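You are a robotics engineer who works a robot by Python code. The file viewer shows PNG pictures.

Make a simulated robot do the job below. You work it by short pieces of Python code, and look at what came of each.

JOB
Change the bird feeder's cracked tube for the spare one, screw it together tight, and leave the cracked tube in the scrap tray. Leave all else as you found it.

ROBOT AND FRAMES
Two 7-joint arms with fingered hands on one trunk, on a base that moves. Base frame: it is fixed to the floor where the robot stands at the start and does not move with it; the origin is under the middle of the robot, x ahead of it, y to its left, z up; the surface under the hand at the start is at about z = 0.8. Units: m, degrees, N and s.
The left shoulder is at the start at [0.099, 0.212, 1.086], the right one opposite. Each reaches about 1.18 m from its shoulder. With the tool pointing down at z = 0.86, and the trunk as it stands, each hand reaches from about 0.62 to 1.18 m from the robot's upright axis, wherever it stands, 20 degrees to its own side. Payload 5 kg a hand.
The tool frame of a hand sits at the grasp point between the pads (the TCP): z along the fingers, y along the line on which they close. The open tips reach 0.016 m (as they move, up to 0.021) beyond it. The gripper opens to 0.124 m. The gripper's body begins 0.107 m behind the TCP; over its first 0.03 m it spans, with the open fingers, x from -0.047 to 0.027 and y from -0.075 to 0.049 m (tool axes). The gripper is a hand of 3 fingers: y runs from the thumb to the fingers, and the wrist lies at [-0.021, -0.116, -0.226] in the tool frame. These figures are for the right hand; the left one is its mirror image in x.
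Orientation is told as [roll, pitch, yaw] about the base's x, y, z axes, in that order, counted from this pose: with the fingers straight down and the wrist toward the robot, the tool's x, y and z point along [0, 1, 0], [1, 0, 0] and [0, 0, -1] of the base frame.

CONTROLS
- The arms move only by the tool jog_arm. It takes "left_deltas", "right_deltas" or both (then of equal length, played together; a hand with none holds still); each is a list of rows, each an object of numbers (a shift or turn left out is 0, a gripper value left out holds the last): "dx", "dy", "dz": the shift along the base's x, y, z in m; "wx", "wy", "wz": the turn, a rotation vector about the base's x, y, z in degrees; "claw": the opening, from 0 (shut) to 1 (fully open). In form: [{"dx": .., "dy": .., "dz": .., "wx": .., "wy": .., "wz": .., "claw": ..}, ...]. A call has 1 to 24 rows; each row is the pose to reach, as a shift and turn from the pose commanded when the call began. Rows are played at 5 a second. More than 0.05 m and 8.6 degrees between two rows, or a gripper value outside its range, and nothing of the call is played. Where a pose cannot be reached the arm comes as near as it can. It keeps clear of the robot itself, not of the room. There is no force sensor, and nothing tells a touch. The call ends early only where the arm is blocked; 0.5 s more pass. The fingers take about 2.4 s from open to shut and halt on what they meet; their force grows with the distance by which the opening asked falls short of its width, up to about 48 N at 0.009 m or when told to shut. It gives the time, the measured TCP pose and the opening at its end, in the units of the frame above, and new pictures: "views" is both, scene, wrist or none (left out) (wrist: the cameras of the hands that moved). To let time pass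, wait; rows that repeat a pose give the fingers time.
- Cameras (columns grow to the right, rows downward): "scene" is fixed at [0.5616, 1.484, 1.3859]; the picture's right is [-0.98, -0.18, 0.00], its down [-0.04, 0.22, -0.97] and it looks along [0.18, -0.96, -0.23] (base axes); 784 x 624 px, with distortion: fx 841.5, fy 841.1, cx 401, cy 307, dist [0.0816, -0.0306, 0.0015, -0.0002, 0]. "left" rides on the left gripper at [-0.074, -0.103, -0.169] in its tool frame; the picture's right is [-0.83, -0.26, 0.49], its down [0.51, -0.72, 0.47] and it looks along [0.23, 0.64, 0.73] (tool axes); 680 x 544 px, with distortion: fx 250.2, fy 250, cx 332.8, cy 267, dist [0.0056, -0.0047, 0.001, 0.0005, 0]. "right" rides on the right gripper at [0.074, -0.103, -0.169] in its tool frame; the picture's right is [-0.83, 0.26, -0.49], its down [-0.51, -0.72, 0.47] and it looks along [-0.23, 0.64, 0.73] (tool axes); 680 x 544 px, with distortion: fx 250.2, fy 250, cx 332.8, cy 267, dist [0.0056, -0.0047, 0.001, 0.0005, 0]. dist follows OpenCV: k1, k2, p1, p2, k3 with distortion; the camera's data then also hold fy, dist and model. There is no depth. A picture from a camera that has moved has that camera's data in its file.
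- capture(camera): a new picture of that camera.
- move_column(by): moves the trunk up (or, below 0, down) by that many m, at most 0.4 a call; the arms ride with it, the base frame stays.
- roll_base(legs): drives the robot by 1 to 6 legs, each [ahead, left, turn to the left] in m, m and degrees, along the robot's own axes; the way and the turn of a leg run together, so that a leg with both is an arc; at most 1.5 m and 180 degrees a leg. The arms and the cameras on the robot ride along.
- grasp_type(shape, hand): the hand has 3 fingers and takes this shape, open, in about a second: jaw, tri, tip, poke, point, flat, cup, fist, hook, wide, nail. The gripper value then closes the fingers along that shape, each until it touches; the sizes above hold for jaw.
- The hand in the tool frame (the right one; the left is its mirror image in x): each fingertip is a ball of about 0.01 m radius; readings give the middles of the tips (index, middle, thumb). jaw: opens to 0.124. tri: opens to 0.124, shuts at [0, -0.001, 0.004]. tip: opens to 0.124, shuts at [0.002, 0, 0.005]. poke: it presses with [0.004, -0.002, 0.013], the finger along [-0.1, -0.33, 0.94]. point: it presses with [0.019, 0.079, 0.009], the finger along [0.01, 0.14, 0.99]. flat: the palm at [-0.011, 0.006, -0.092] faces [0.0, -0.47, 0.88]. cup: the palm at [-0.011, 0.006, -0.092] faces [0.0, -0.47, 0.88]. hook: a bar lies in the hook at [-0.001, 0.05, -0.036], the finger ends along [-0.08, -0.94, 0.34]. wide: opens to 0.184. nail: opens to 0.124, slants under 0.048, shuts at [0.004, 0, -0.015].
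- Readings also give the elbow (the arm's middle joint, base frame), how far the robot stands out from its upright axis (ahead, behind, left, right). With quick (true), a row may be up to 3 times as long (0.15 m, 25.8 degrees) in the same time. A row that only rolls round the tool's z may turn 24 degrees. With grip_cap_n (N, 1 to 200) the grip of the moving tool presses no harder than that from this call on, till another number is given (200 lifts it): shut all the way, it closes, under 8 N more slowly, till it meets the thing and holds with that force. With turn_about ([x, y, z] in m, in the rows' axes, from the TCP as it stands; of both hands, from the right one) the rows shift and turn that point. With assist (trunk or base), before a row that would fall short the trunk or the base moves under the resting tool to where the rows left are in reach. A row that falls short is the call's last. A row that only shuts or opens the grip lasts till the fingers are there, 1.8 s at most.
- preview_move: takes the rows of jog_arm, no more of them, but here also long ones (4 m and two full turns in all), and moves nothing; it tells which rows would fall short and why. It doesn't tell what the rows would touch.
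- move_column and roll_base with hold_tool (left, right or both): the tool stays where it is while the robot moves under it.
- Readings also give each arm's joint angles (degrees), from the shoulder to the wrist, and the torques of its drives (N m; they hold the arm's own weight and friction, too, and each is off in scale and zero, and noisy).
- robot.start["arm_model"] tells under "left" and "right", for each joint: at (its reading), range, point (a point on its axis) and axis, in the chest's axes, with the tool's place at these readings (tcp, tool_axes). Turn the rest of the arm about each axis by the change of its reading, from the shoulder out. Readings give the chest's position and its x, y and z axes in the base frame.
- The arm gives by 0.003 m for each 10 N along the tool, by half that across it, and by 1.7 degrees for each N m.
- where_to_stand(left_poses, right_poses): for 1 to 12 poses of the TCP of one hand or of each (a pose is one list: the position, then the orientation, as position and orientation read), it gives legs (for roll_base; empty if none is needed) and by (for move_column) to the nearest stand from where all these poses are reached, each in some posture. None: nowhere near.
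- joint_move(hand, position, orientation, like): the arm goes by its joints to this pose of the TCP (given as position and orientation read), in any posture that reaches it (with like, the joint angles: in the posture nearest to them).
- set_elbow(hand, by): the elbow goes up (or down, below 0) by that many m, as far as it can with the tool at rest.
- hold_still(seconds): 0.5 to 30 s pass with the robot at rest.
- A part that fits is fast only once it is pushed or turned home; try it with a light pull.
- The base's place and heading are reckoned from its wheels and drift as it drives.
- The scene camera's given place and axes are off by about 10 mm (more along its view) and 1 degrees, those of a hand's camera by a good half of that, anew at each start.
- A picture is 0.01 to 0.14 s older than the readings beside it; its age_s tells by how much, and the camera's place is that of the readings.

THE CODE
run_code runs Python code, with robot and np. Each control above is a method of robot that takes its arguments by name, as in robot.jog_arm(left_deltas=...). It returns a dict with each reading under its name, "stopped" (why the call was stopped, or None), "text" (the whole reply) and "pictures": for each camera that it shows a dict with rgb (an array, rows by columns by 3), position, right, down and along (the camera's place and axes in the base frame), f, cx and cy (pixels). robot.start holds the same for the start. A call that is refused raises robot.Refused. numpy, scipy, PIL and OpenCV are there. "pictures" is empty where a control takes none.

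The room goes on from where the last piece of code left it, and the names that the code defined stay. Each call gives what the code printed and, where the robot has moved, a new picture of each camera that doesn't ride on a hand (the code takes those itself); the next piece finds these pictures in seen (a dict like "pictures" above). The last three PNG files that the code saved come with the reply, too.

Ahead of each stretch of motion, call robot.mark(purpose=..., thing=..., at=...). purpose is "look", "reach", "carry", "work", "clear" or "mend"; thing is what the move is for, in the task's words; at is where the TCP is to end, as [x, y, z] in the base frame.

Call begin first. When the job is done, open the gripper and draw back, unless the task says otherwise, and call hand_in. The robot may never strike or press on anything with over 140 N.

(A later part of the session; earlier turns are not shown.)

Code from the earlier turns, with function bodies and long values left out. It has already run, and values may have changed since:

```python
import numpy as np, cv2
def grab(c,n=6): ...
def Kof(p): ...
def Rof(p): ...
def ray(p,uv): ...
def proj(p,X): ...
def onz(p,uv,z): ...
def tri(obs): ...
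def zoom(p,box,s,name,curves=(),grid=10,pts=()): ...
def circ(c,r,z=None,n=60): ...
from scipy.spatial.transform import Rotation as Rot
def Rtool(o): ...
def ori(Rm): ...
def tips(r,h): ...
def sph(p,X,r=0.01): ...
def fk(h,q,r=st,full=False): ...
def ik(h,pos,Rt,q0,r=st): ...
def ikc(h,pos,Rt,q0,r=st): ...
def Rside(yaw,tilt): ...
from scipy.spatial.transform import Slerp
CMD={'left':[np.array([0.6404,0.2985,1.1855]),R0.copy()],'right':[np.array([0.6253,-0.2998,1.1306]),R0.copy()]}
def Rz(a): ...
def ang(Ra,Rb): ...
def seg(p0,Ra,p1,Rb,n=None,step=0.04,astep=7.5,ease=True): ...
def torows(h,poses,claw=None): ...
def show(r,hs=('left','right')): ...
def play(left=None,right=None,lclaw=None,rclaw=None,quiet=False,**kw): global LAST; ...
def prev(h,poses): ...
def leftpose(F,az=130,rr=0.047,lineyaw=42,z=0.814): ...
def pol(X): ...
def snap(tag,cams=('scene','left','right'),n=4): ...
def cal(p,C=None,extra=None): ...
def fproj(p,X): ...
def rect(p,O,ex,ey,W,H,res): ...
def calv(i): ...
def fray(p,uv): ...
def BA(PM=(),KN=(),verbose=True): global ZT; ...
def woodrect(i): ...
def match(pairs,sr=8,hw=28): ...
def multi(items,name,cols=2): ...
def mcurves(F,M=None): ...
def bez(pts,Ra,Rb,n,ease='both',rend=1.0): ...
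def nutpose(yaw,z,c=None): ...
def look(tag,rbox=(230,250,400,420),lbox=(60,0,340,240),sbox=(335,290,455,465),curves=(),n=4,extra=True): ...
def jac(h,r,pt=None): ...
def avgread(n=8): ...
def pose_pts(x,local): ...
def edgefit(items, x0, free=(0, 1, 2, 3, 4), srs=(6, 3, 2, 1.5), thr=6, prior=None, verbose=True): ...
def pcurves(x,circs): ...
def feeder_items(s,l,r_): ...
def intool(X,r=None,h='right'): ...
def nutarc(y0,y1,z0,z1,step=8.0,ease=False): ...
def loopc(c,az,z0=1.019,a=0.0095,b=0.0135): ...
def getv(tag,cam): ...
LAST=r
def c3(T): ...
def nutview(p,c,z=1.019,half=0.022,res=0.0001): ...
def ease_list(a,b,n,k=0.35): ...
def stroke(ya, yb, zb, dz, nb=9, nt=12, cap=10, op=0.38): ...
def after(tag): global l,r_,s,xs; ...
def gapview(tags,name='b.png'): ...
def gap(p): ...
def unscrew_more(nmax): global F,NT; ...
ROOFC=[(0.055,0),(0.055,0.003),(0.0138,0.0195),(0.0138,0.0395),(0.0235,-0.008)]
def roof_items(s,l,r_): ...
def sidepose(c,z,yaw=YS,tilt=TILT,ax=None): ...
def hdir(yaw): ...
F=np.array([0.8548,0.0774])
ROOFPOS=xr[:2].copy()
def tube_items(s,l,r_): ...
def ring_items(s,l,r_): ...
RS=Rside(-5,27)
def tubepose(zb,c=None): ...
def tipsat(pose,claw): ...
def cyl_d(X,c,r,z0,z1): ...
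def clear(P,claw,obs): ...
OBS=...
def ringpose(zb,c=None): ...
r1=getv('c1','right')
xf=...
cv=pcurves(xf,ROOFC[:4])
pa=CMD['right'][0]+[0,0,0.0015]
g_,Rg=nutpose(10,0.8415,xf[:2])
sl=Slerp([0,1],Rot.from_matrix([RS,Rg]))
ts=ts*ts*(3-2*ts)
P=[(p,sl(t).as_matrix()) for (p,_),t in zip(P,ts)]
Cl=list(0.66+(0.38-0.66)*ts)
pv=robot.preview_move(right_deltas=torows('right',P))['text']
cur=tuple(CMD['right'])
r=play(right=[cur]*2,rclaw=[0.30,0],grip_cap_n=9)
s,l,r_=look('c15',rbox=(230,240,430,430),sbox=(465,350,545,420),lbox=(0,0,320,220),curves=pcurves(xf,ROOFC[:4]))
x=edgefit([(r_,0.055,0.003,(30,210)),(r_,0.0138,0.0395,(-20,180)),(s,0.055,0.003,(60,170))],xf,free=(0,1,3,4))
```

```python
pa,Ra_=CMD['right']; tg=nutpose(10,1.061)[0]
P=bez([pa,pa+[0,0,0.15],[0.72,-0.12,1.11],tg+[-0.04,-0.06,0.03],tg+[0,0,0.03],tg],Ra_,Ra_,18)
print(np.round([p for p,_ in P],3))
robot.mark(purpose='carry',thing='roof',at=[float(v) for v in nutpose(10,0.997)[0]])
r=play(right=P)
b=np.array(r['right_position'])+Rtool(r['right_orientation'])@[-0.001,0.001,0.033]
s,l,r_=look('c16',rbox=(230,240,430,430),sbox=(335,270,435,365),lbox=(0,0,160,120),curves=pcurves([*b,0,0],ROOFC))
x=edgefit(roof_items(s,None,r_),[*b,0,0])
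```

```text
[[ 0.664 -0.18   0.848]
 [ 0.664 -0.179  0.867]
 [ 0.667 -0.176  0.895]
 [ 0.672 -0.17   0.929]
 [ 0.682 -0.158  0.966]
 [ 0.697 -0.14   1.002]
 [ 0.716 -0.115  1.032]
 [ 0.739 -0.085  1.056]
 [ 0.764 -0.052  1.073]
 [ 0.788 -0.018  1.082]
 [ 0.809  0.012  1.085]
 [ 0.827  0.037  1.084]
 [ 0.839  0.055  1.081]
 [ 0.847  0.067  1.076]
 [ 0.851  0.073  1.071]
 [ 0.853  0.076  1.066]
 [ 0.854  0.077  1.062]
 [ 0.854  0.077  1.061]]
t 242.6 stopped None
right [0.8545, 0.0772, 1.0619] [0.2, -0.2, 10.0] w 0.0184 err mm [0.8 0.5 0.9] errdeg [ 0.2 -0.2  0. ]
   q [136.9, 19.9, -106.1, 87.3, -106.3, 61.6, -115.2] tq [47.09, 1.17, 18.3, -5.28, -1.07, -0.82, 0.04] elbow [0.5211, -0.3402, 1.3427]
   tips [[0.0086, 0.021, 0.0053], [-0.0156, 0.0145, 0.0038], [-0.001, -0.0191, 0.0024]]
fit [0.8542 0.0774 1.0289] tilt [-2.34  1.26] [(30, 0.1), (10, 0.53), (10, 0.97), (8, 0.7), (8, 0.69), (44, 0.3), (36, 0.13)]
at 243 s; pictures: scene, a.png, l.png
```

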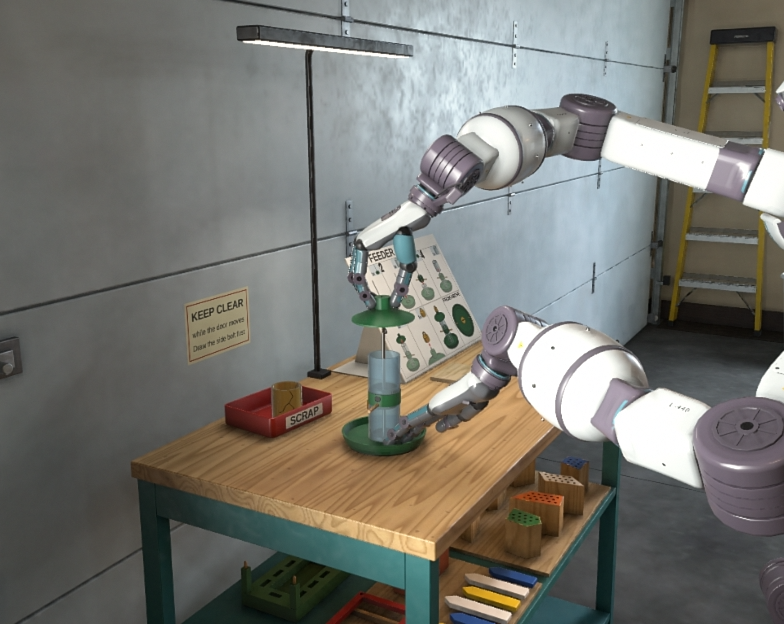

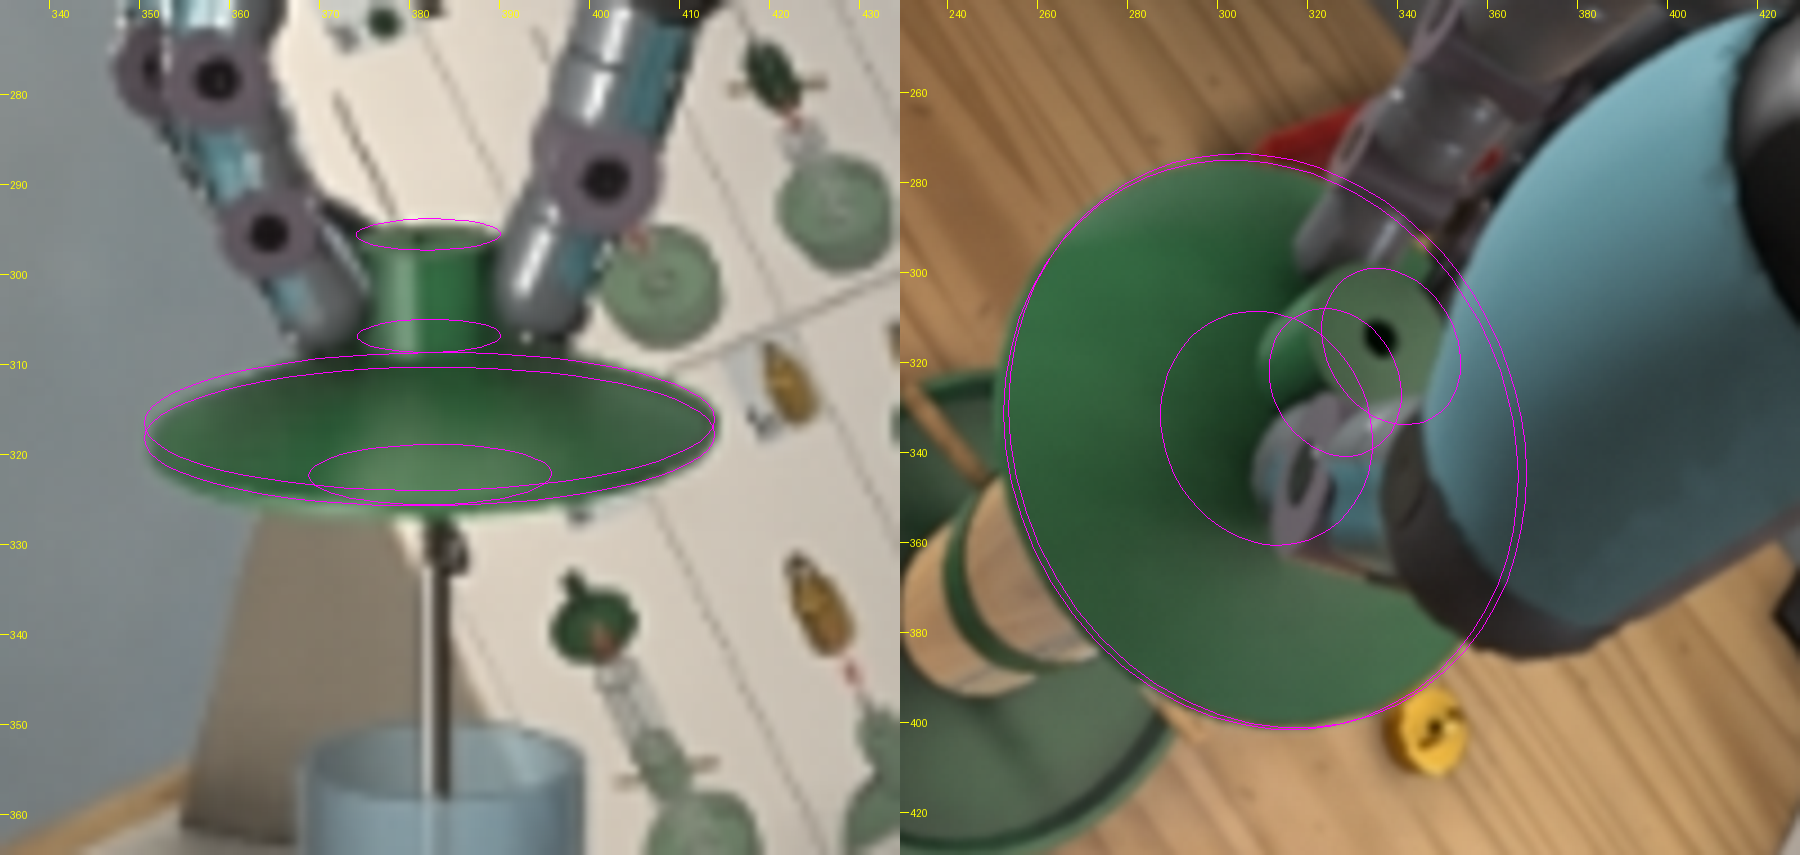

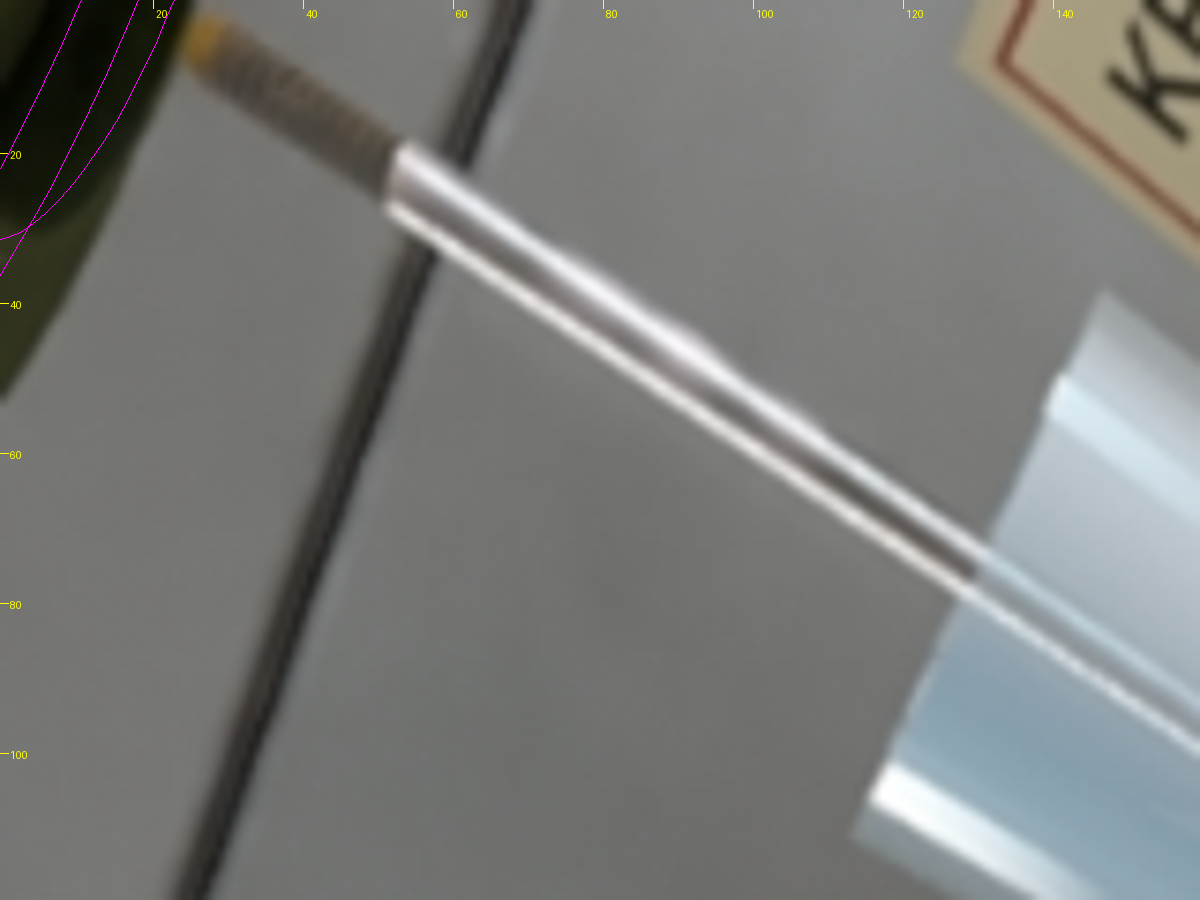

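```python
show(LAST,['left'])
rod=[np.array([[*F,0.90],[*F,1.0145]])]
va=getv('atroof','right'); vb=getv('rooflift','right'); 
multi([(va,(310,280,370,340),12,dict(curves=rod)),(vb,(310,280,370,340),12,dict(curves=rod)),(r_,(310,280,370,340),12,dict(curves=[np.array([[*F,1.0],[*F,1.068]])])),(getv('c13','right'),(310,240,370,300),12,dict(curves=rod))],'a.png')
multi([(s,(365,288,400,360),12,dict(curves=[np.array([[*F,0.9],[*F,1.07]])])),(l,(0,0,100,70),10,dict(curves=rod+pcurves(x,ROOFC)))],'b.png')
```

```text
t 242.6 stopped None
left [0.7143, 0.1813, 0.8023] [12.9, 6.1, -28.4] w 0.119 err mm [ 2.5 -1.6 10.9] errdeg [-2.2 -3.9 -0.2]
   q [78.2, 47.8, -60.4, 112.4, 40.4, -74.4, 24.5] tq [21.13, 12.29, 3.98, 1.27, 1.45, -2.04, -0.43] elbow [0.3499, 0.5442, 1.0]
   tips [[-0.0166, 0.1197, -0.0322], [0.0153, 0.1316, -0.026], [-0.0508, 0.0693, -0.058]]
at 243 s; pictures: a.png, b.png
```

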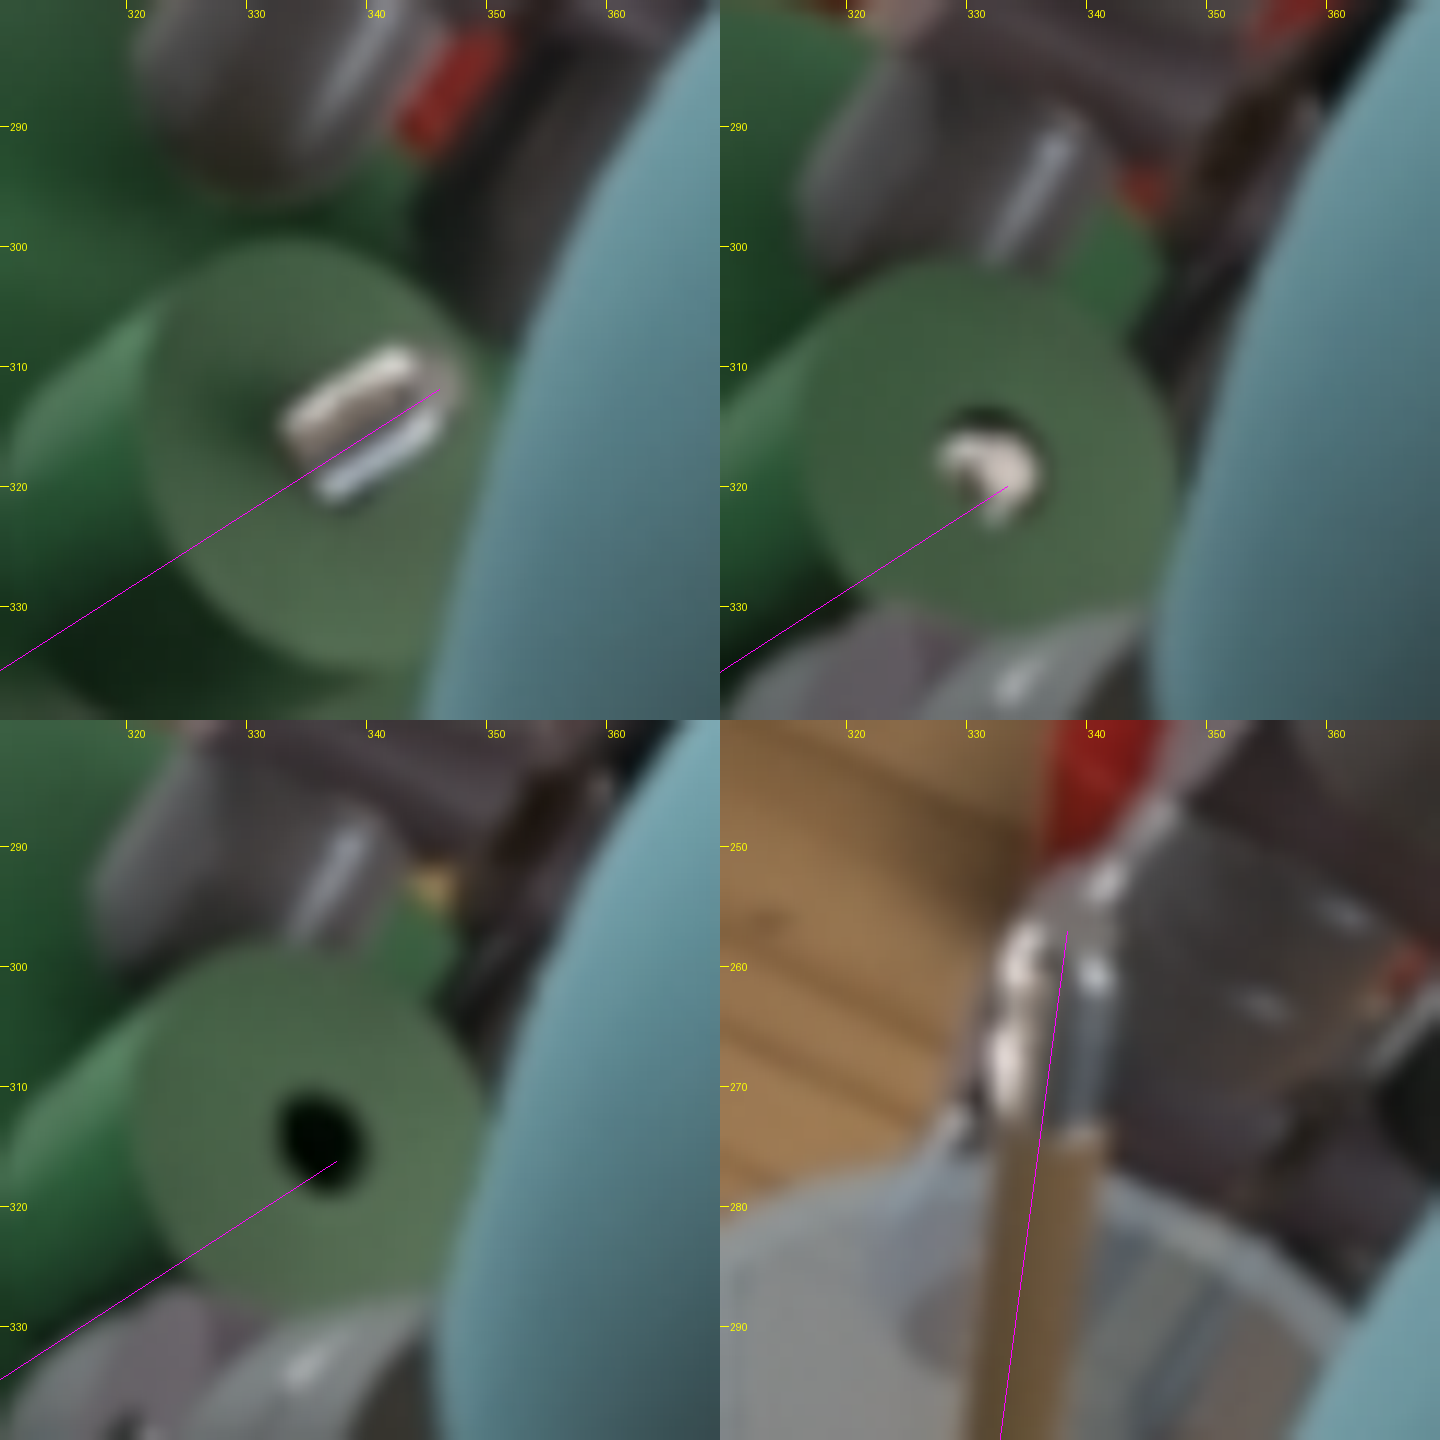

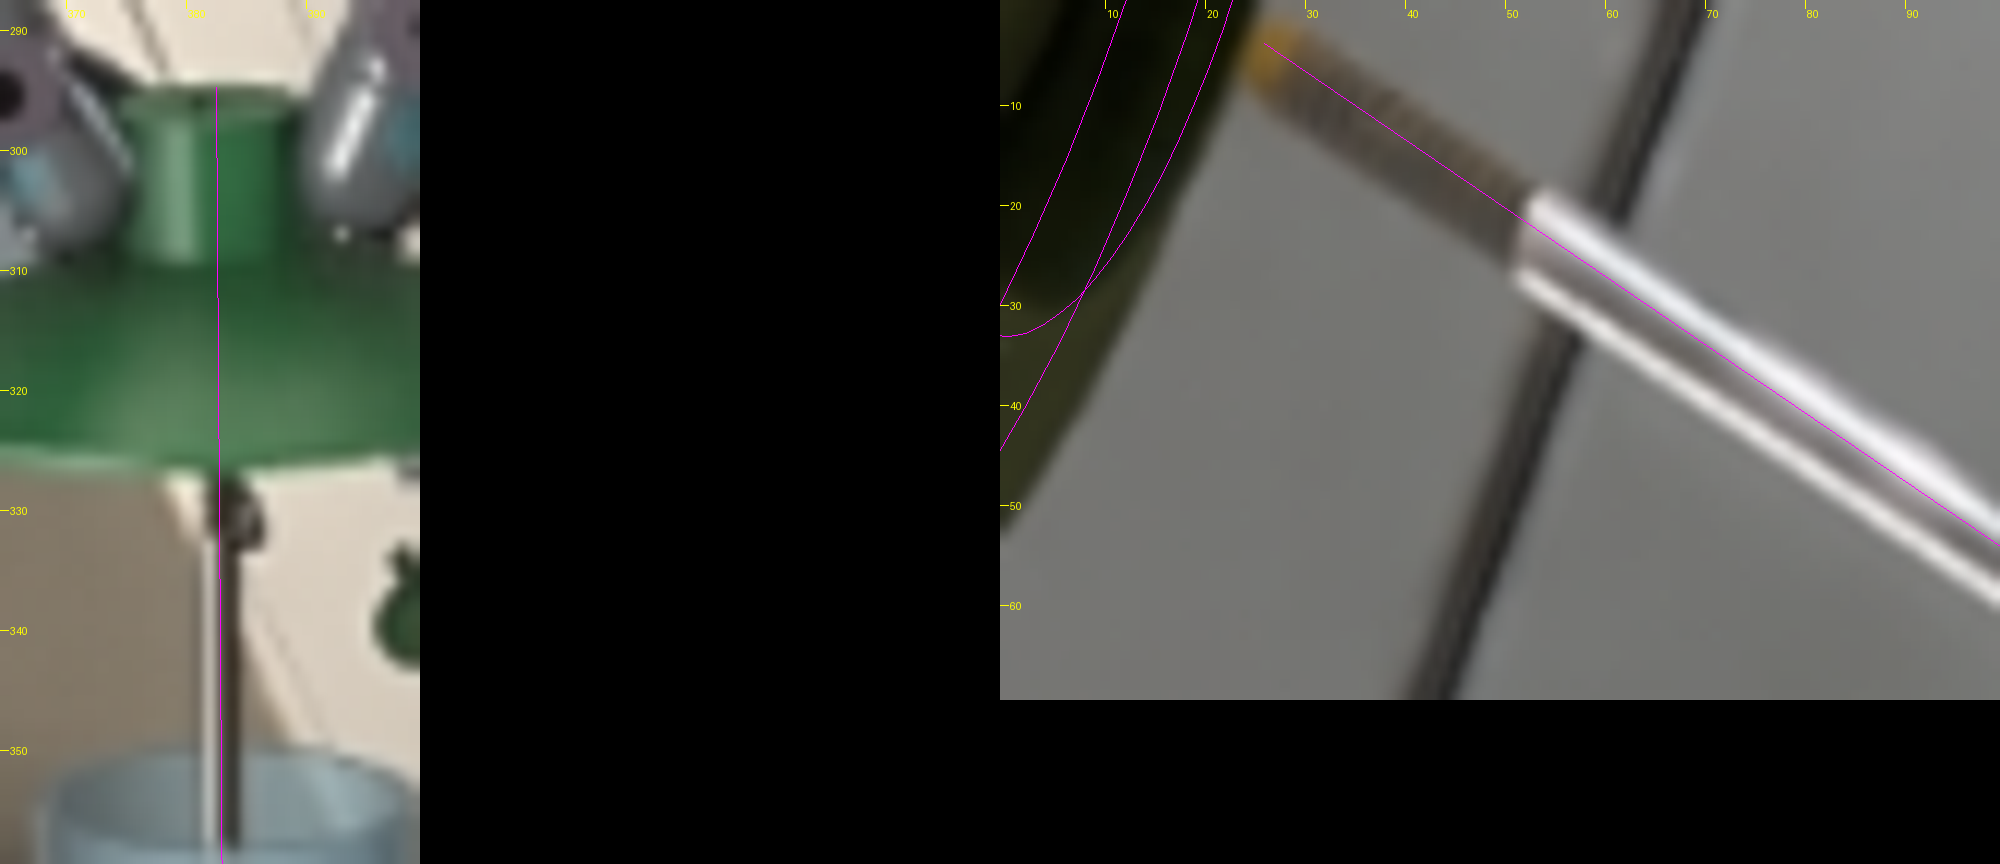

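```python
pa,Ra_=CMD['right']
r=play(right=seg(pa,Ra_,pa+[-0.0004,0.0001,-0.015],Ra_,n=6))
b=np.array(r['right_position'])+Rtool(r['right_orientation'])@intool(x[:3],getv('c16','right')['read'])
s,l,r_=look('c17',rbox=(230,240,430,430),sbox=(335,270,435,365),lbox=(0,0,160,120),curves=pcurves([*b,x[3],x[4]],ROOFC))
x2=edgefit(roof_items(s,None,r_),[*b,0,0])
```

```text
t 244.1 stopped None
right [0.8523, 0.0772, 1.0474] [0.2, -0.2, 10.1] w 0.0175 err mm [-1.   0.4  1.4] errdeg [ 0.2 -0.2  0.1]
   q [135.9, 19.9, -106.5, 87.7, -107.5, 61.0, -114.3] tq [47.49, 1.04, 18.49, -5.23, -1.14, -0.81, 0.05] elbow [0.521, -0.3416, 1.3349]
   tips [[0.0086, 0.021, 0.0053], [-0.015, 0.0166, 0.0048], [-0.001, -0.0191, 0.0024]]
fit [0.8535 0.0786 1.0139] tilt [-0.45  2.15] [(29, 0.11), (10, 0.81), (10, 0.62), (5, 0.26), (11, 0.36), (43, 0.24), (34, 0.2)]
at 244 s; pictures: scene, a.png, l.png
```

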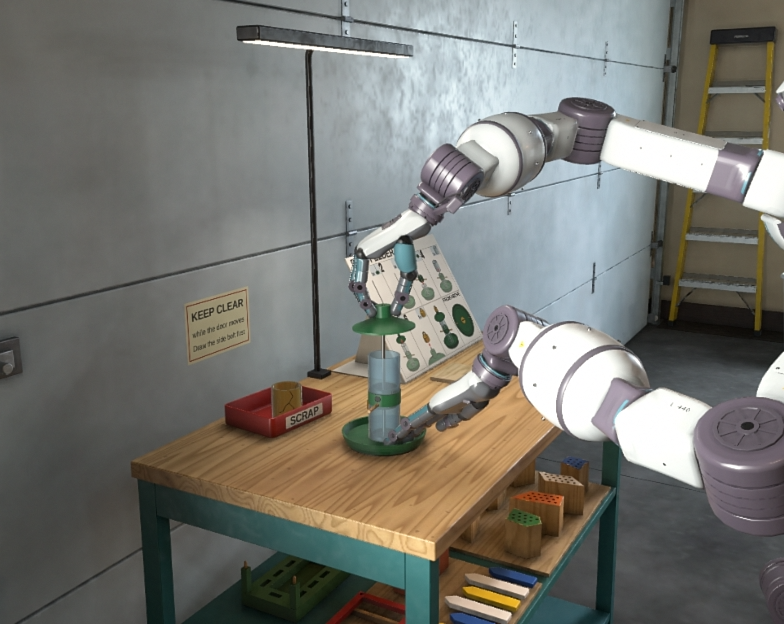

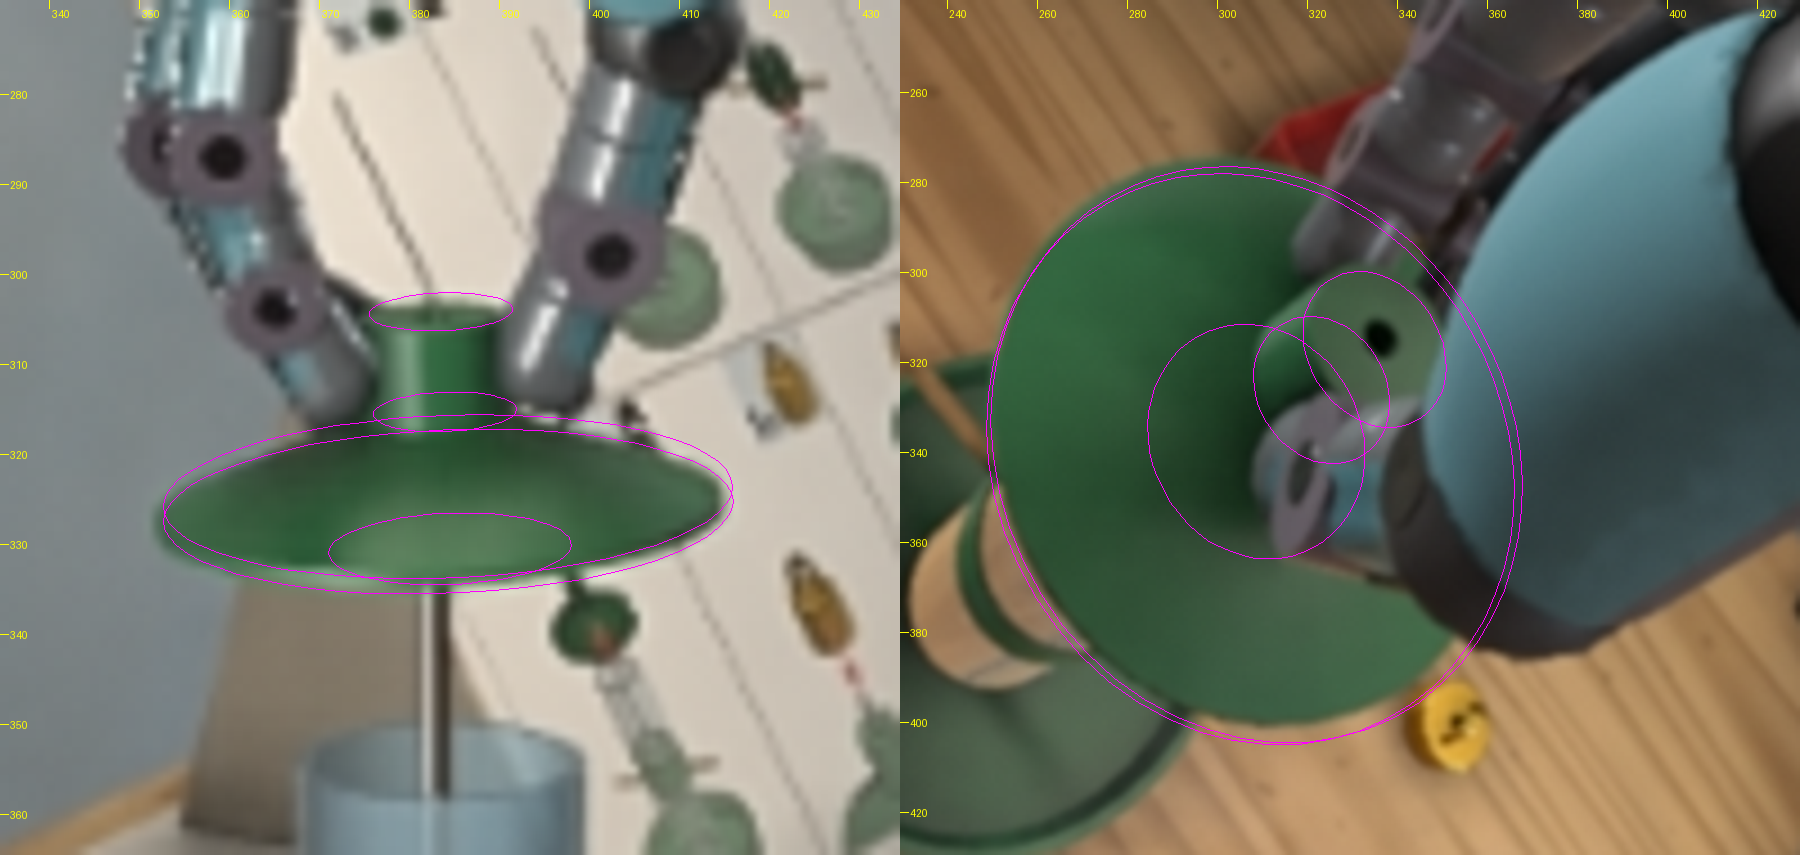

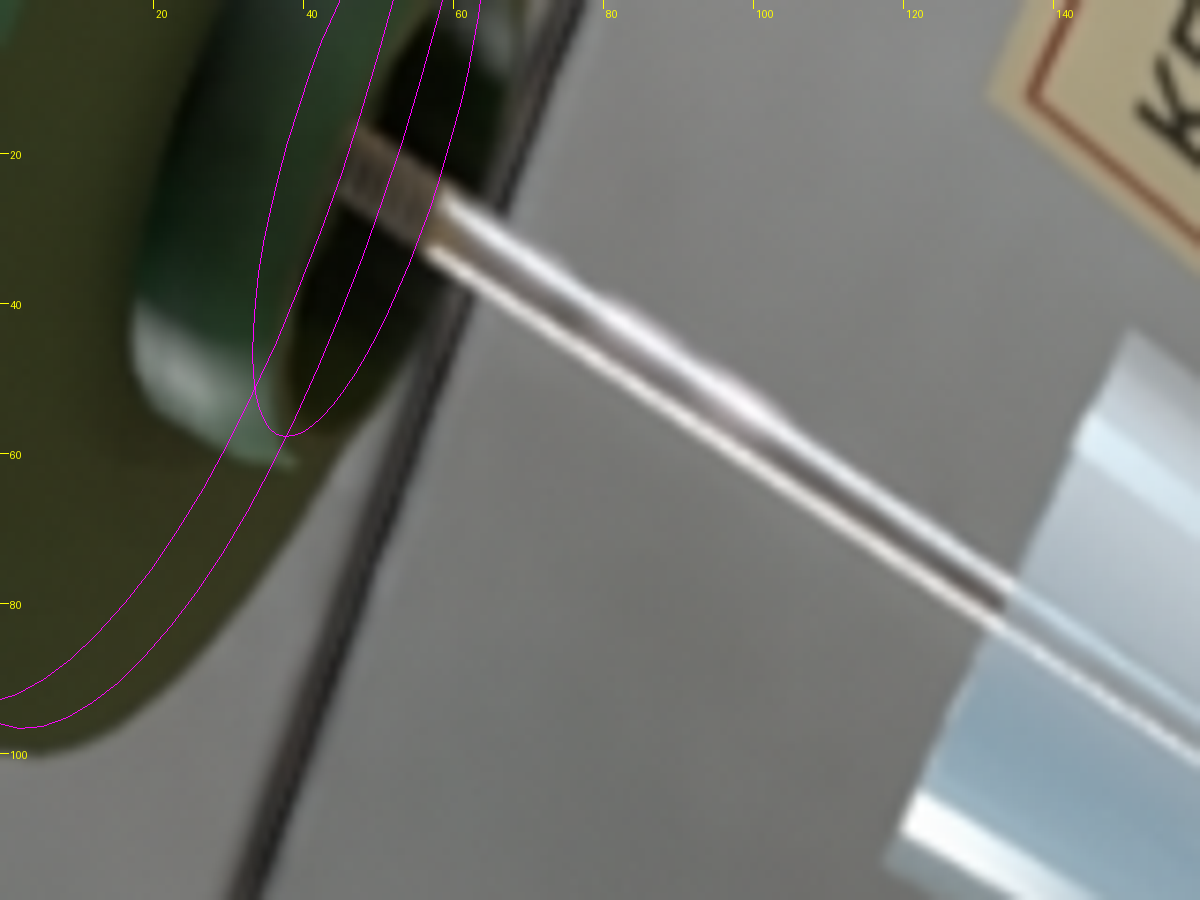

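```python
it=[(s,0.055,0,(30,170)),(s,0.055,0.0015,(-20,20)),(s,0.055,0.0015,(180,220)),(s,0.0138,(0.033,0.038),1),(s,0.0138,(0.033,0.038),-1),(r_,0.055,0.003,(30,210)),(r_,0.0138,0.0395,(-20,180)),(l,0.055,0,(20,110))]
x3=edgefit(it,x2,srs=(4,3,2,1.5))
xrod=edgefit([(s,0.0027,(0.965-0.8,0.995-0.8),1),(s,0.0027,(0.965-0.8,0.995-0.8),-1),(l,0.0027,(0.967-0.8,0.998-0.8),1),(l,0.0027,(0.967-0.8,0.998-0.8),-1)],[*F,0.8,0,0],free=(0,1),srs=(1.5,1.2,1))
cv=pcurves(x3,ROOFC+[(0.024,0),(0.003,0),(0.003,0.0395)])+[np.array([[*xrod[:2],0.96],[*xrod[:2],1.0145]])]
multi([(s,(345,295,420,360),12,dict(curves=cv)),(l,(0,0,120,110),8,dict(curves=cv)),(r_,(240,265,380,410),6,dict(curves=cv))],'a.png')
```

```text
fit [0.8535 0.0786 1.014 ] tilt [-0.48  2.12] [(29, 0.11), (10, 0.2), (10, 0.23), (1, 0.69), (14, 0.26), (43, 0.23), (34, 0.2), (0, None)]
fit [0.8529 0.0771 0.8   ] tilt [0. 0.] [(8, 0.83), (14, 0.11), (0, None), (14, 0.07)]
at 244 s; pictures: a.png
```

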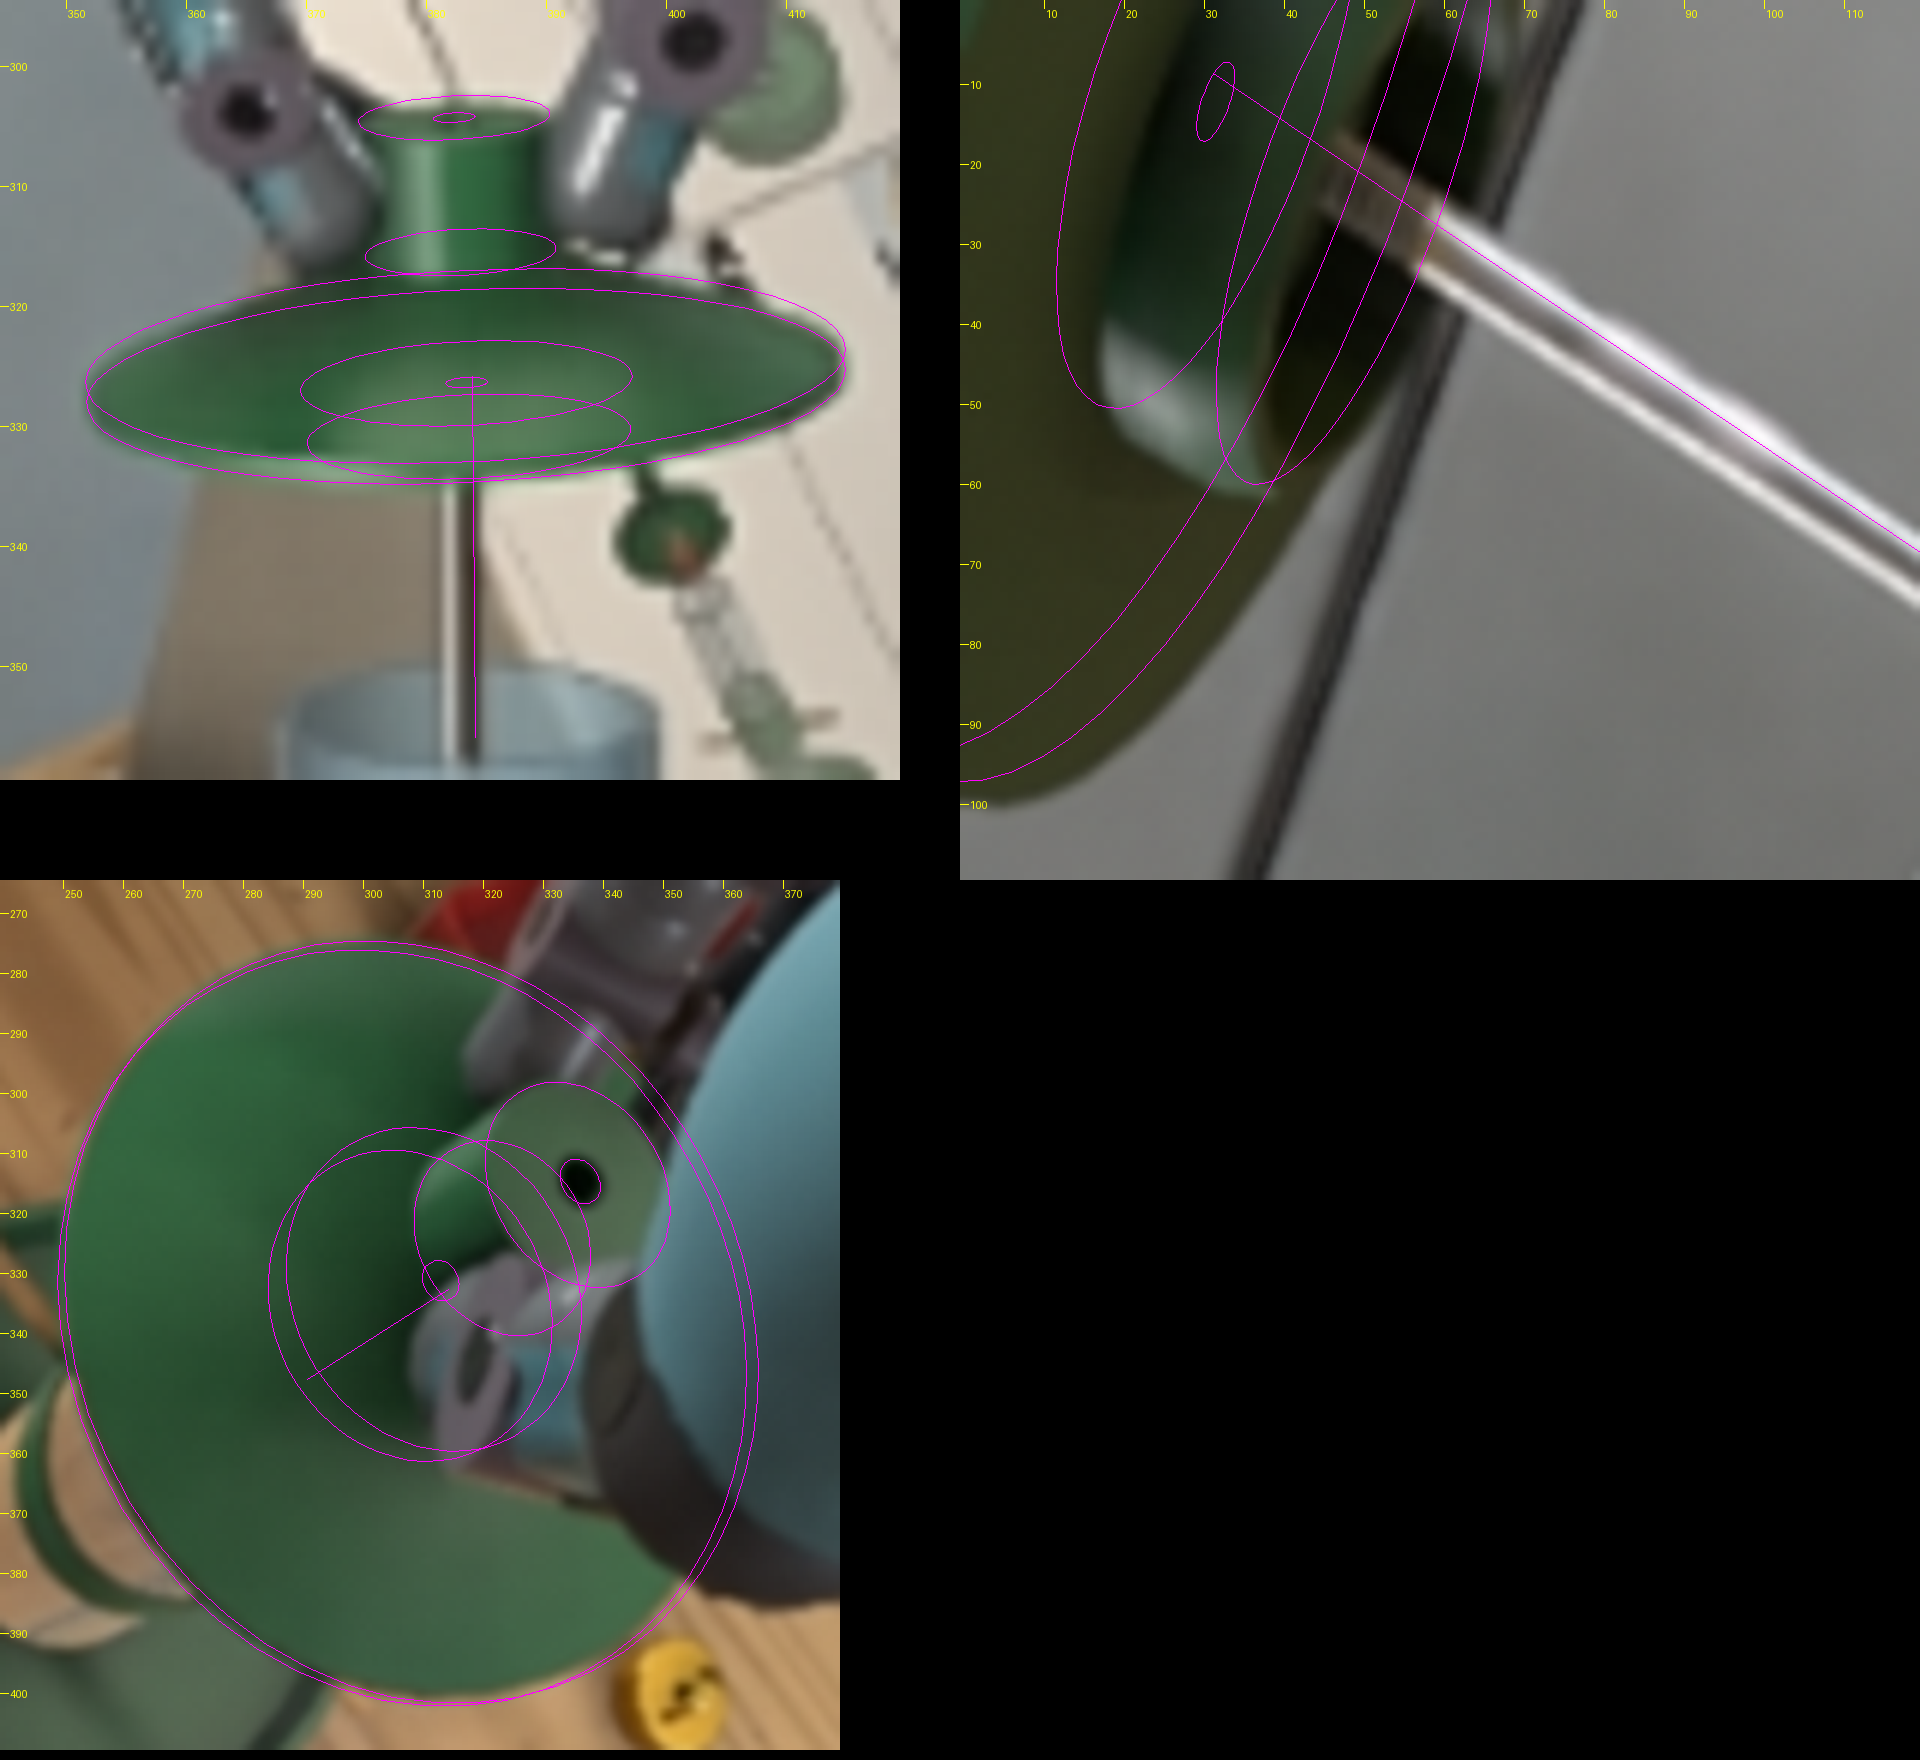

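```python
pa,Ra_=CMD['right']
Rb_=Rot.from_euler('y',-1.9,degrees=True).as_matrix()@Ra_
P=bez([pa,pa+[0.0001,-0.0004,-0.022]],Ra_,Rb_,8,rend=0.15)
r=play(right=P)
b=np.array(r['right_position'])+[0.001,0.001,-0.0335]
s,l,r_=look('c18',rbox=(230,240,430,430),sbox=(335,280,435,375),lbox=(0,0,200,150))
x2=edgefit(roof_items(s,None,r_),[*b,0,0])
```

```text
t 246.1 stopped None
right [0.8538, 0.0765, 1.0232] [-0.4, -2.1, 10.1] w 0.0175 err mm [ 0.4  0.1 -0.8] errdeg [-0.  -0.2  0.1]
   q [134.7, 20.2, -107.7, 89.4, -112.1, 59.8, -110.9] tq [47.38, 0.11, 18.3, -5.39, -1.17, -0.7, 0.04] elbow [0.5249, -0.3462, 1.323]
   tips [[0.0086, 0.021, 0.0053], [-0.015, 0.0166, 0.0048], [-0.001, -0.0191, 0.0024]]
fit [0.8542 0.0769 0.9905] tilt [-0.28  0.49] [(28, 0.14), (10, 0.38), (10, 0.77), (6, 0.36), (9, 0.5), (42, 0.29), (32, 0.18)]
at 246 s; pictures: scene, a.png, l.png
```

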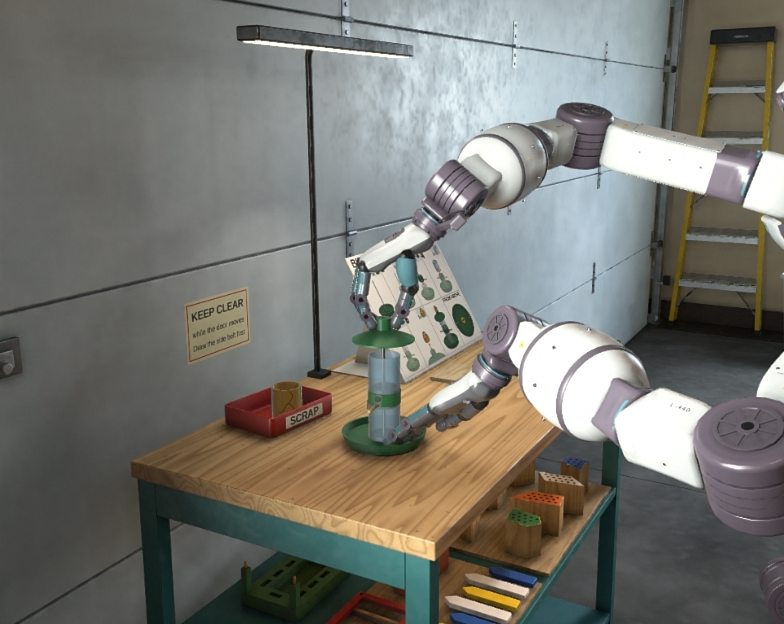

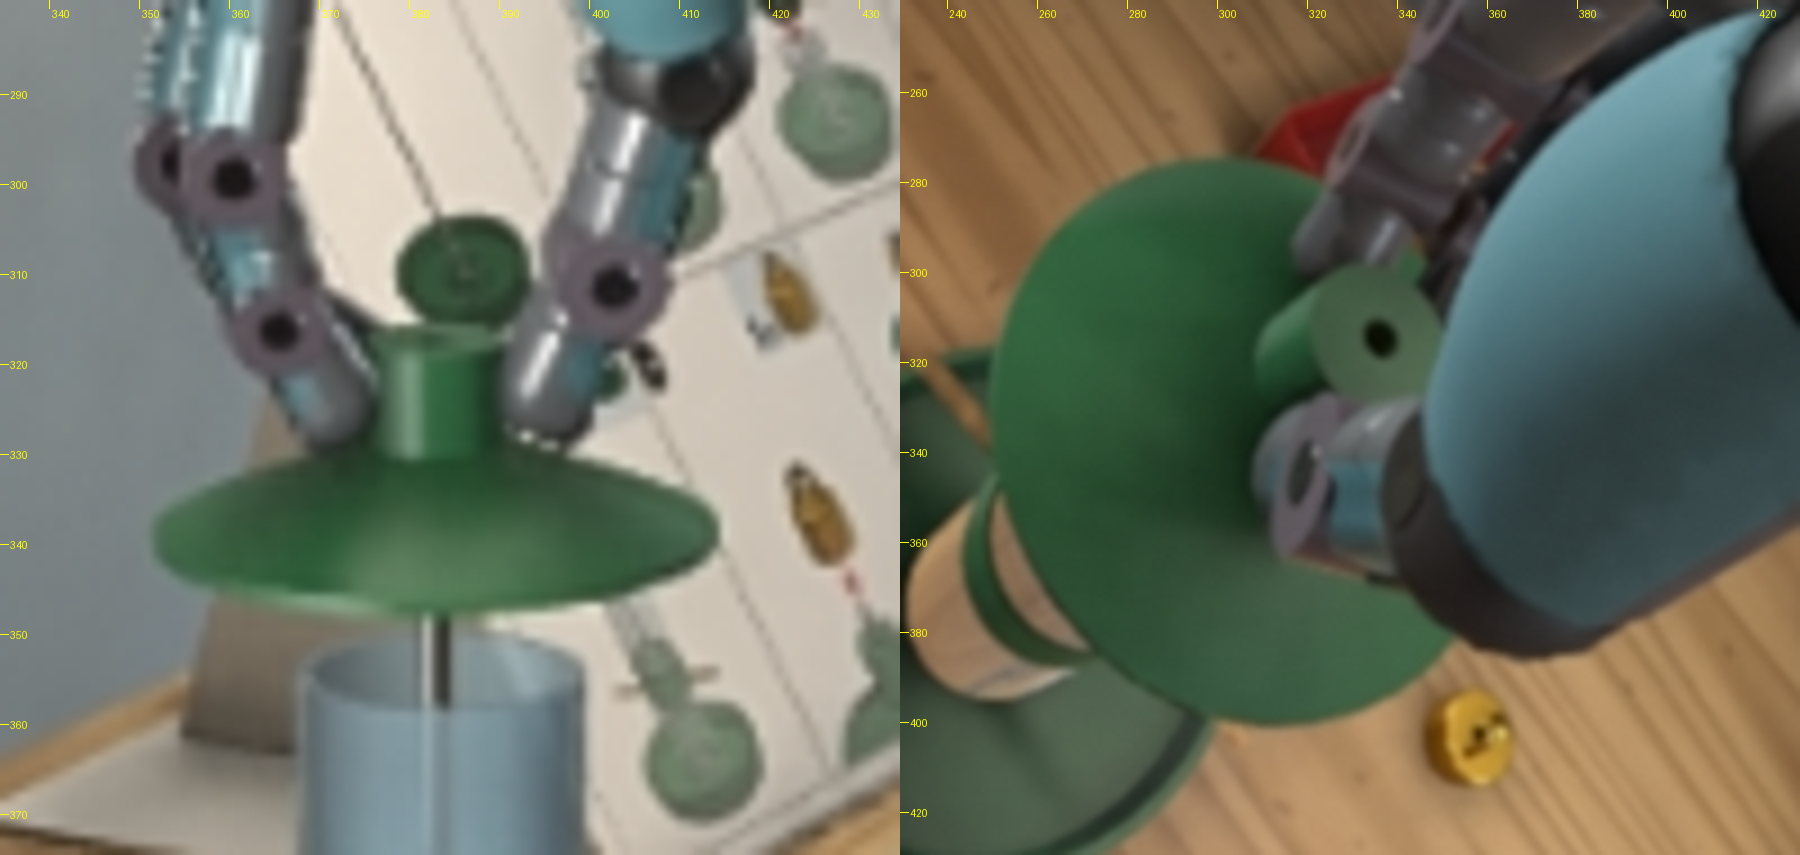

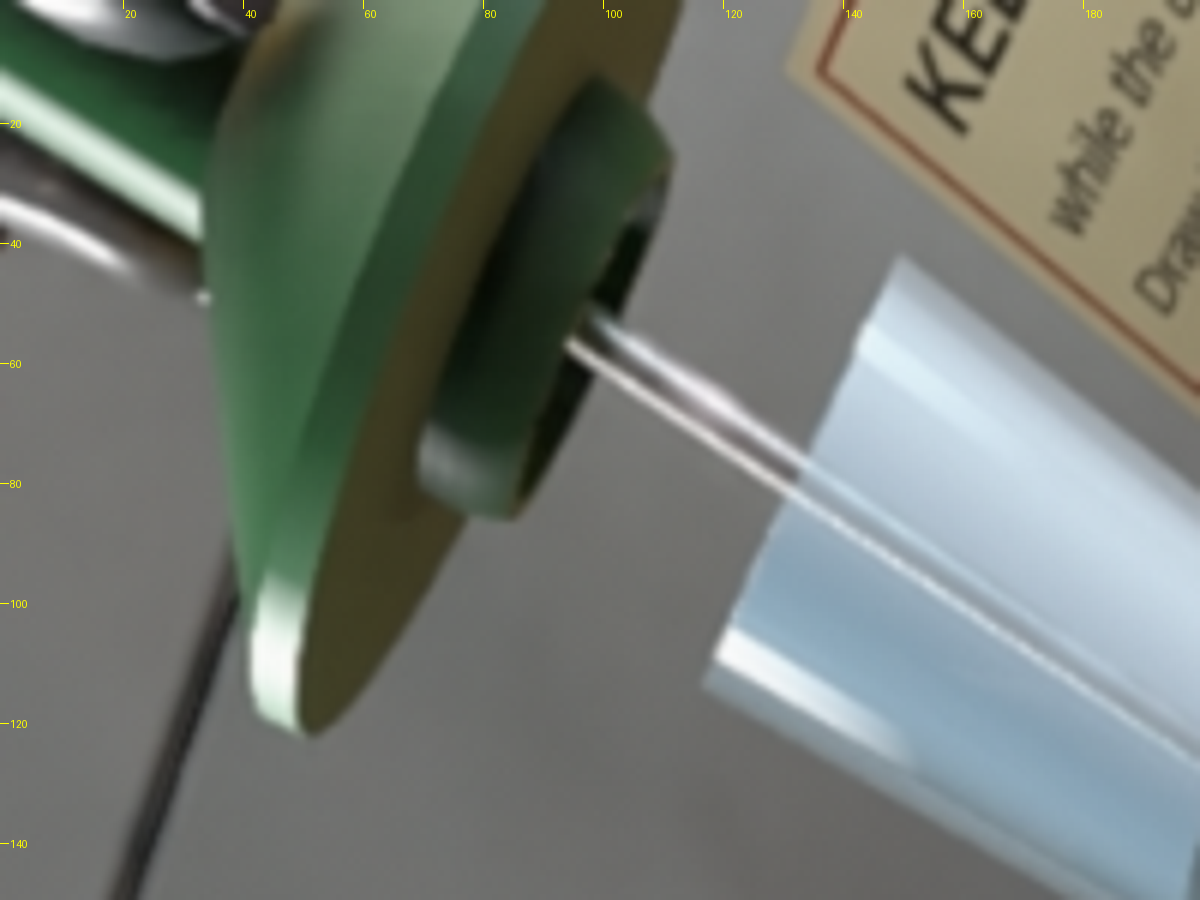

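```python
pa,Ra_=CMD['right']
r=play(right=seg(pa,Ra_,pa+[0.0002,0.0002,-0.030],Ra_,n=7))
s,l,r_=look('c19',rbox=(230,240,430,430),sbox=(335,300,435,415),lbox=(0,0,240,180))
multi([(getv('atroof','scene'),(345,310,420,375),10),(s,(345,310,420,375),10),(getv('atroof','left'),(0,0,200,160),4),(l,(0,0,200,160),4)],'b.png')
```

```text
t 247.9 stopped None
right [0.8537, 0.0757, 0.9978] [-0.4, -2.2, 10.0] w 0.018 err mm [ 0.1 -0.9  3.8] errdeg [-0.  -0.3 -0. ]
   q [134.1, 19.9, -109.5, 89.6, -113.7, 58.1, -109.1] tq [42.73, -0.01, 15.77, -4.39, -0.69, -0.28, -0.12] elbow [0.5269, -0.3434, 1.3129]
   tips [[0.0086, 0.021, 0.0053], [-0.0149, 0.0149, 0.0041], [-0.0001, -0.0205, 0.0038]]
at 248 s; pictures: scene, a.png, l.png, b.png
```

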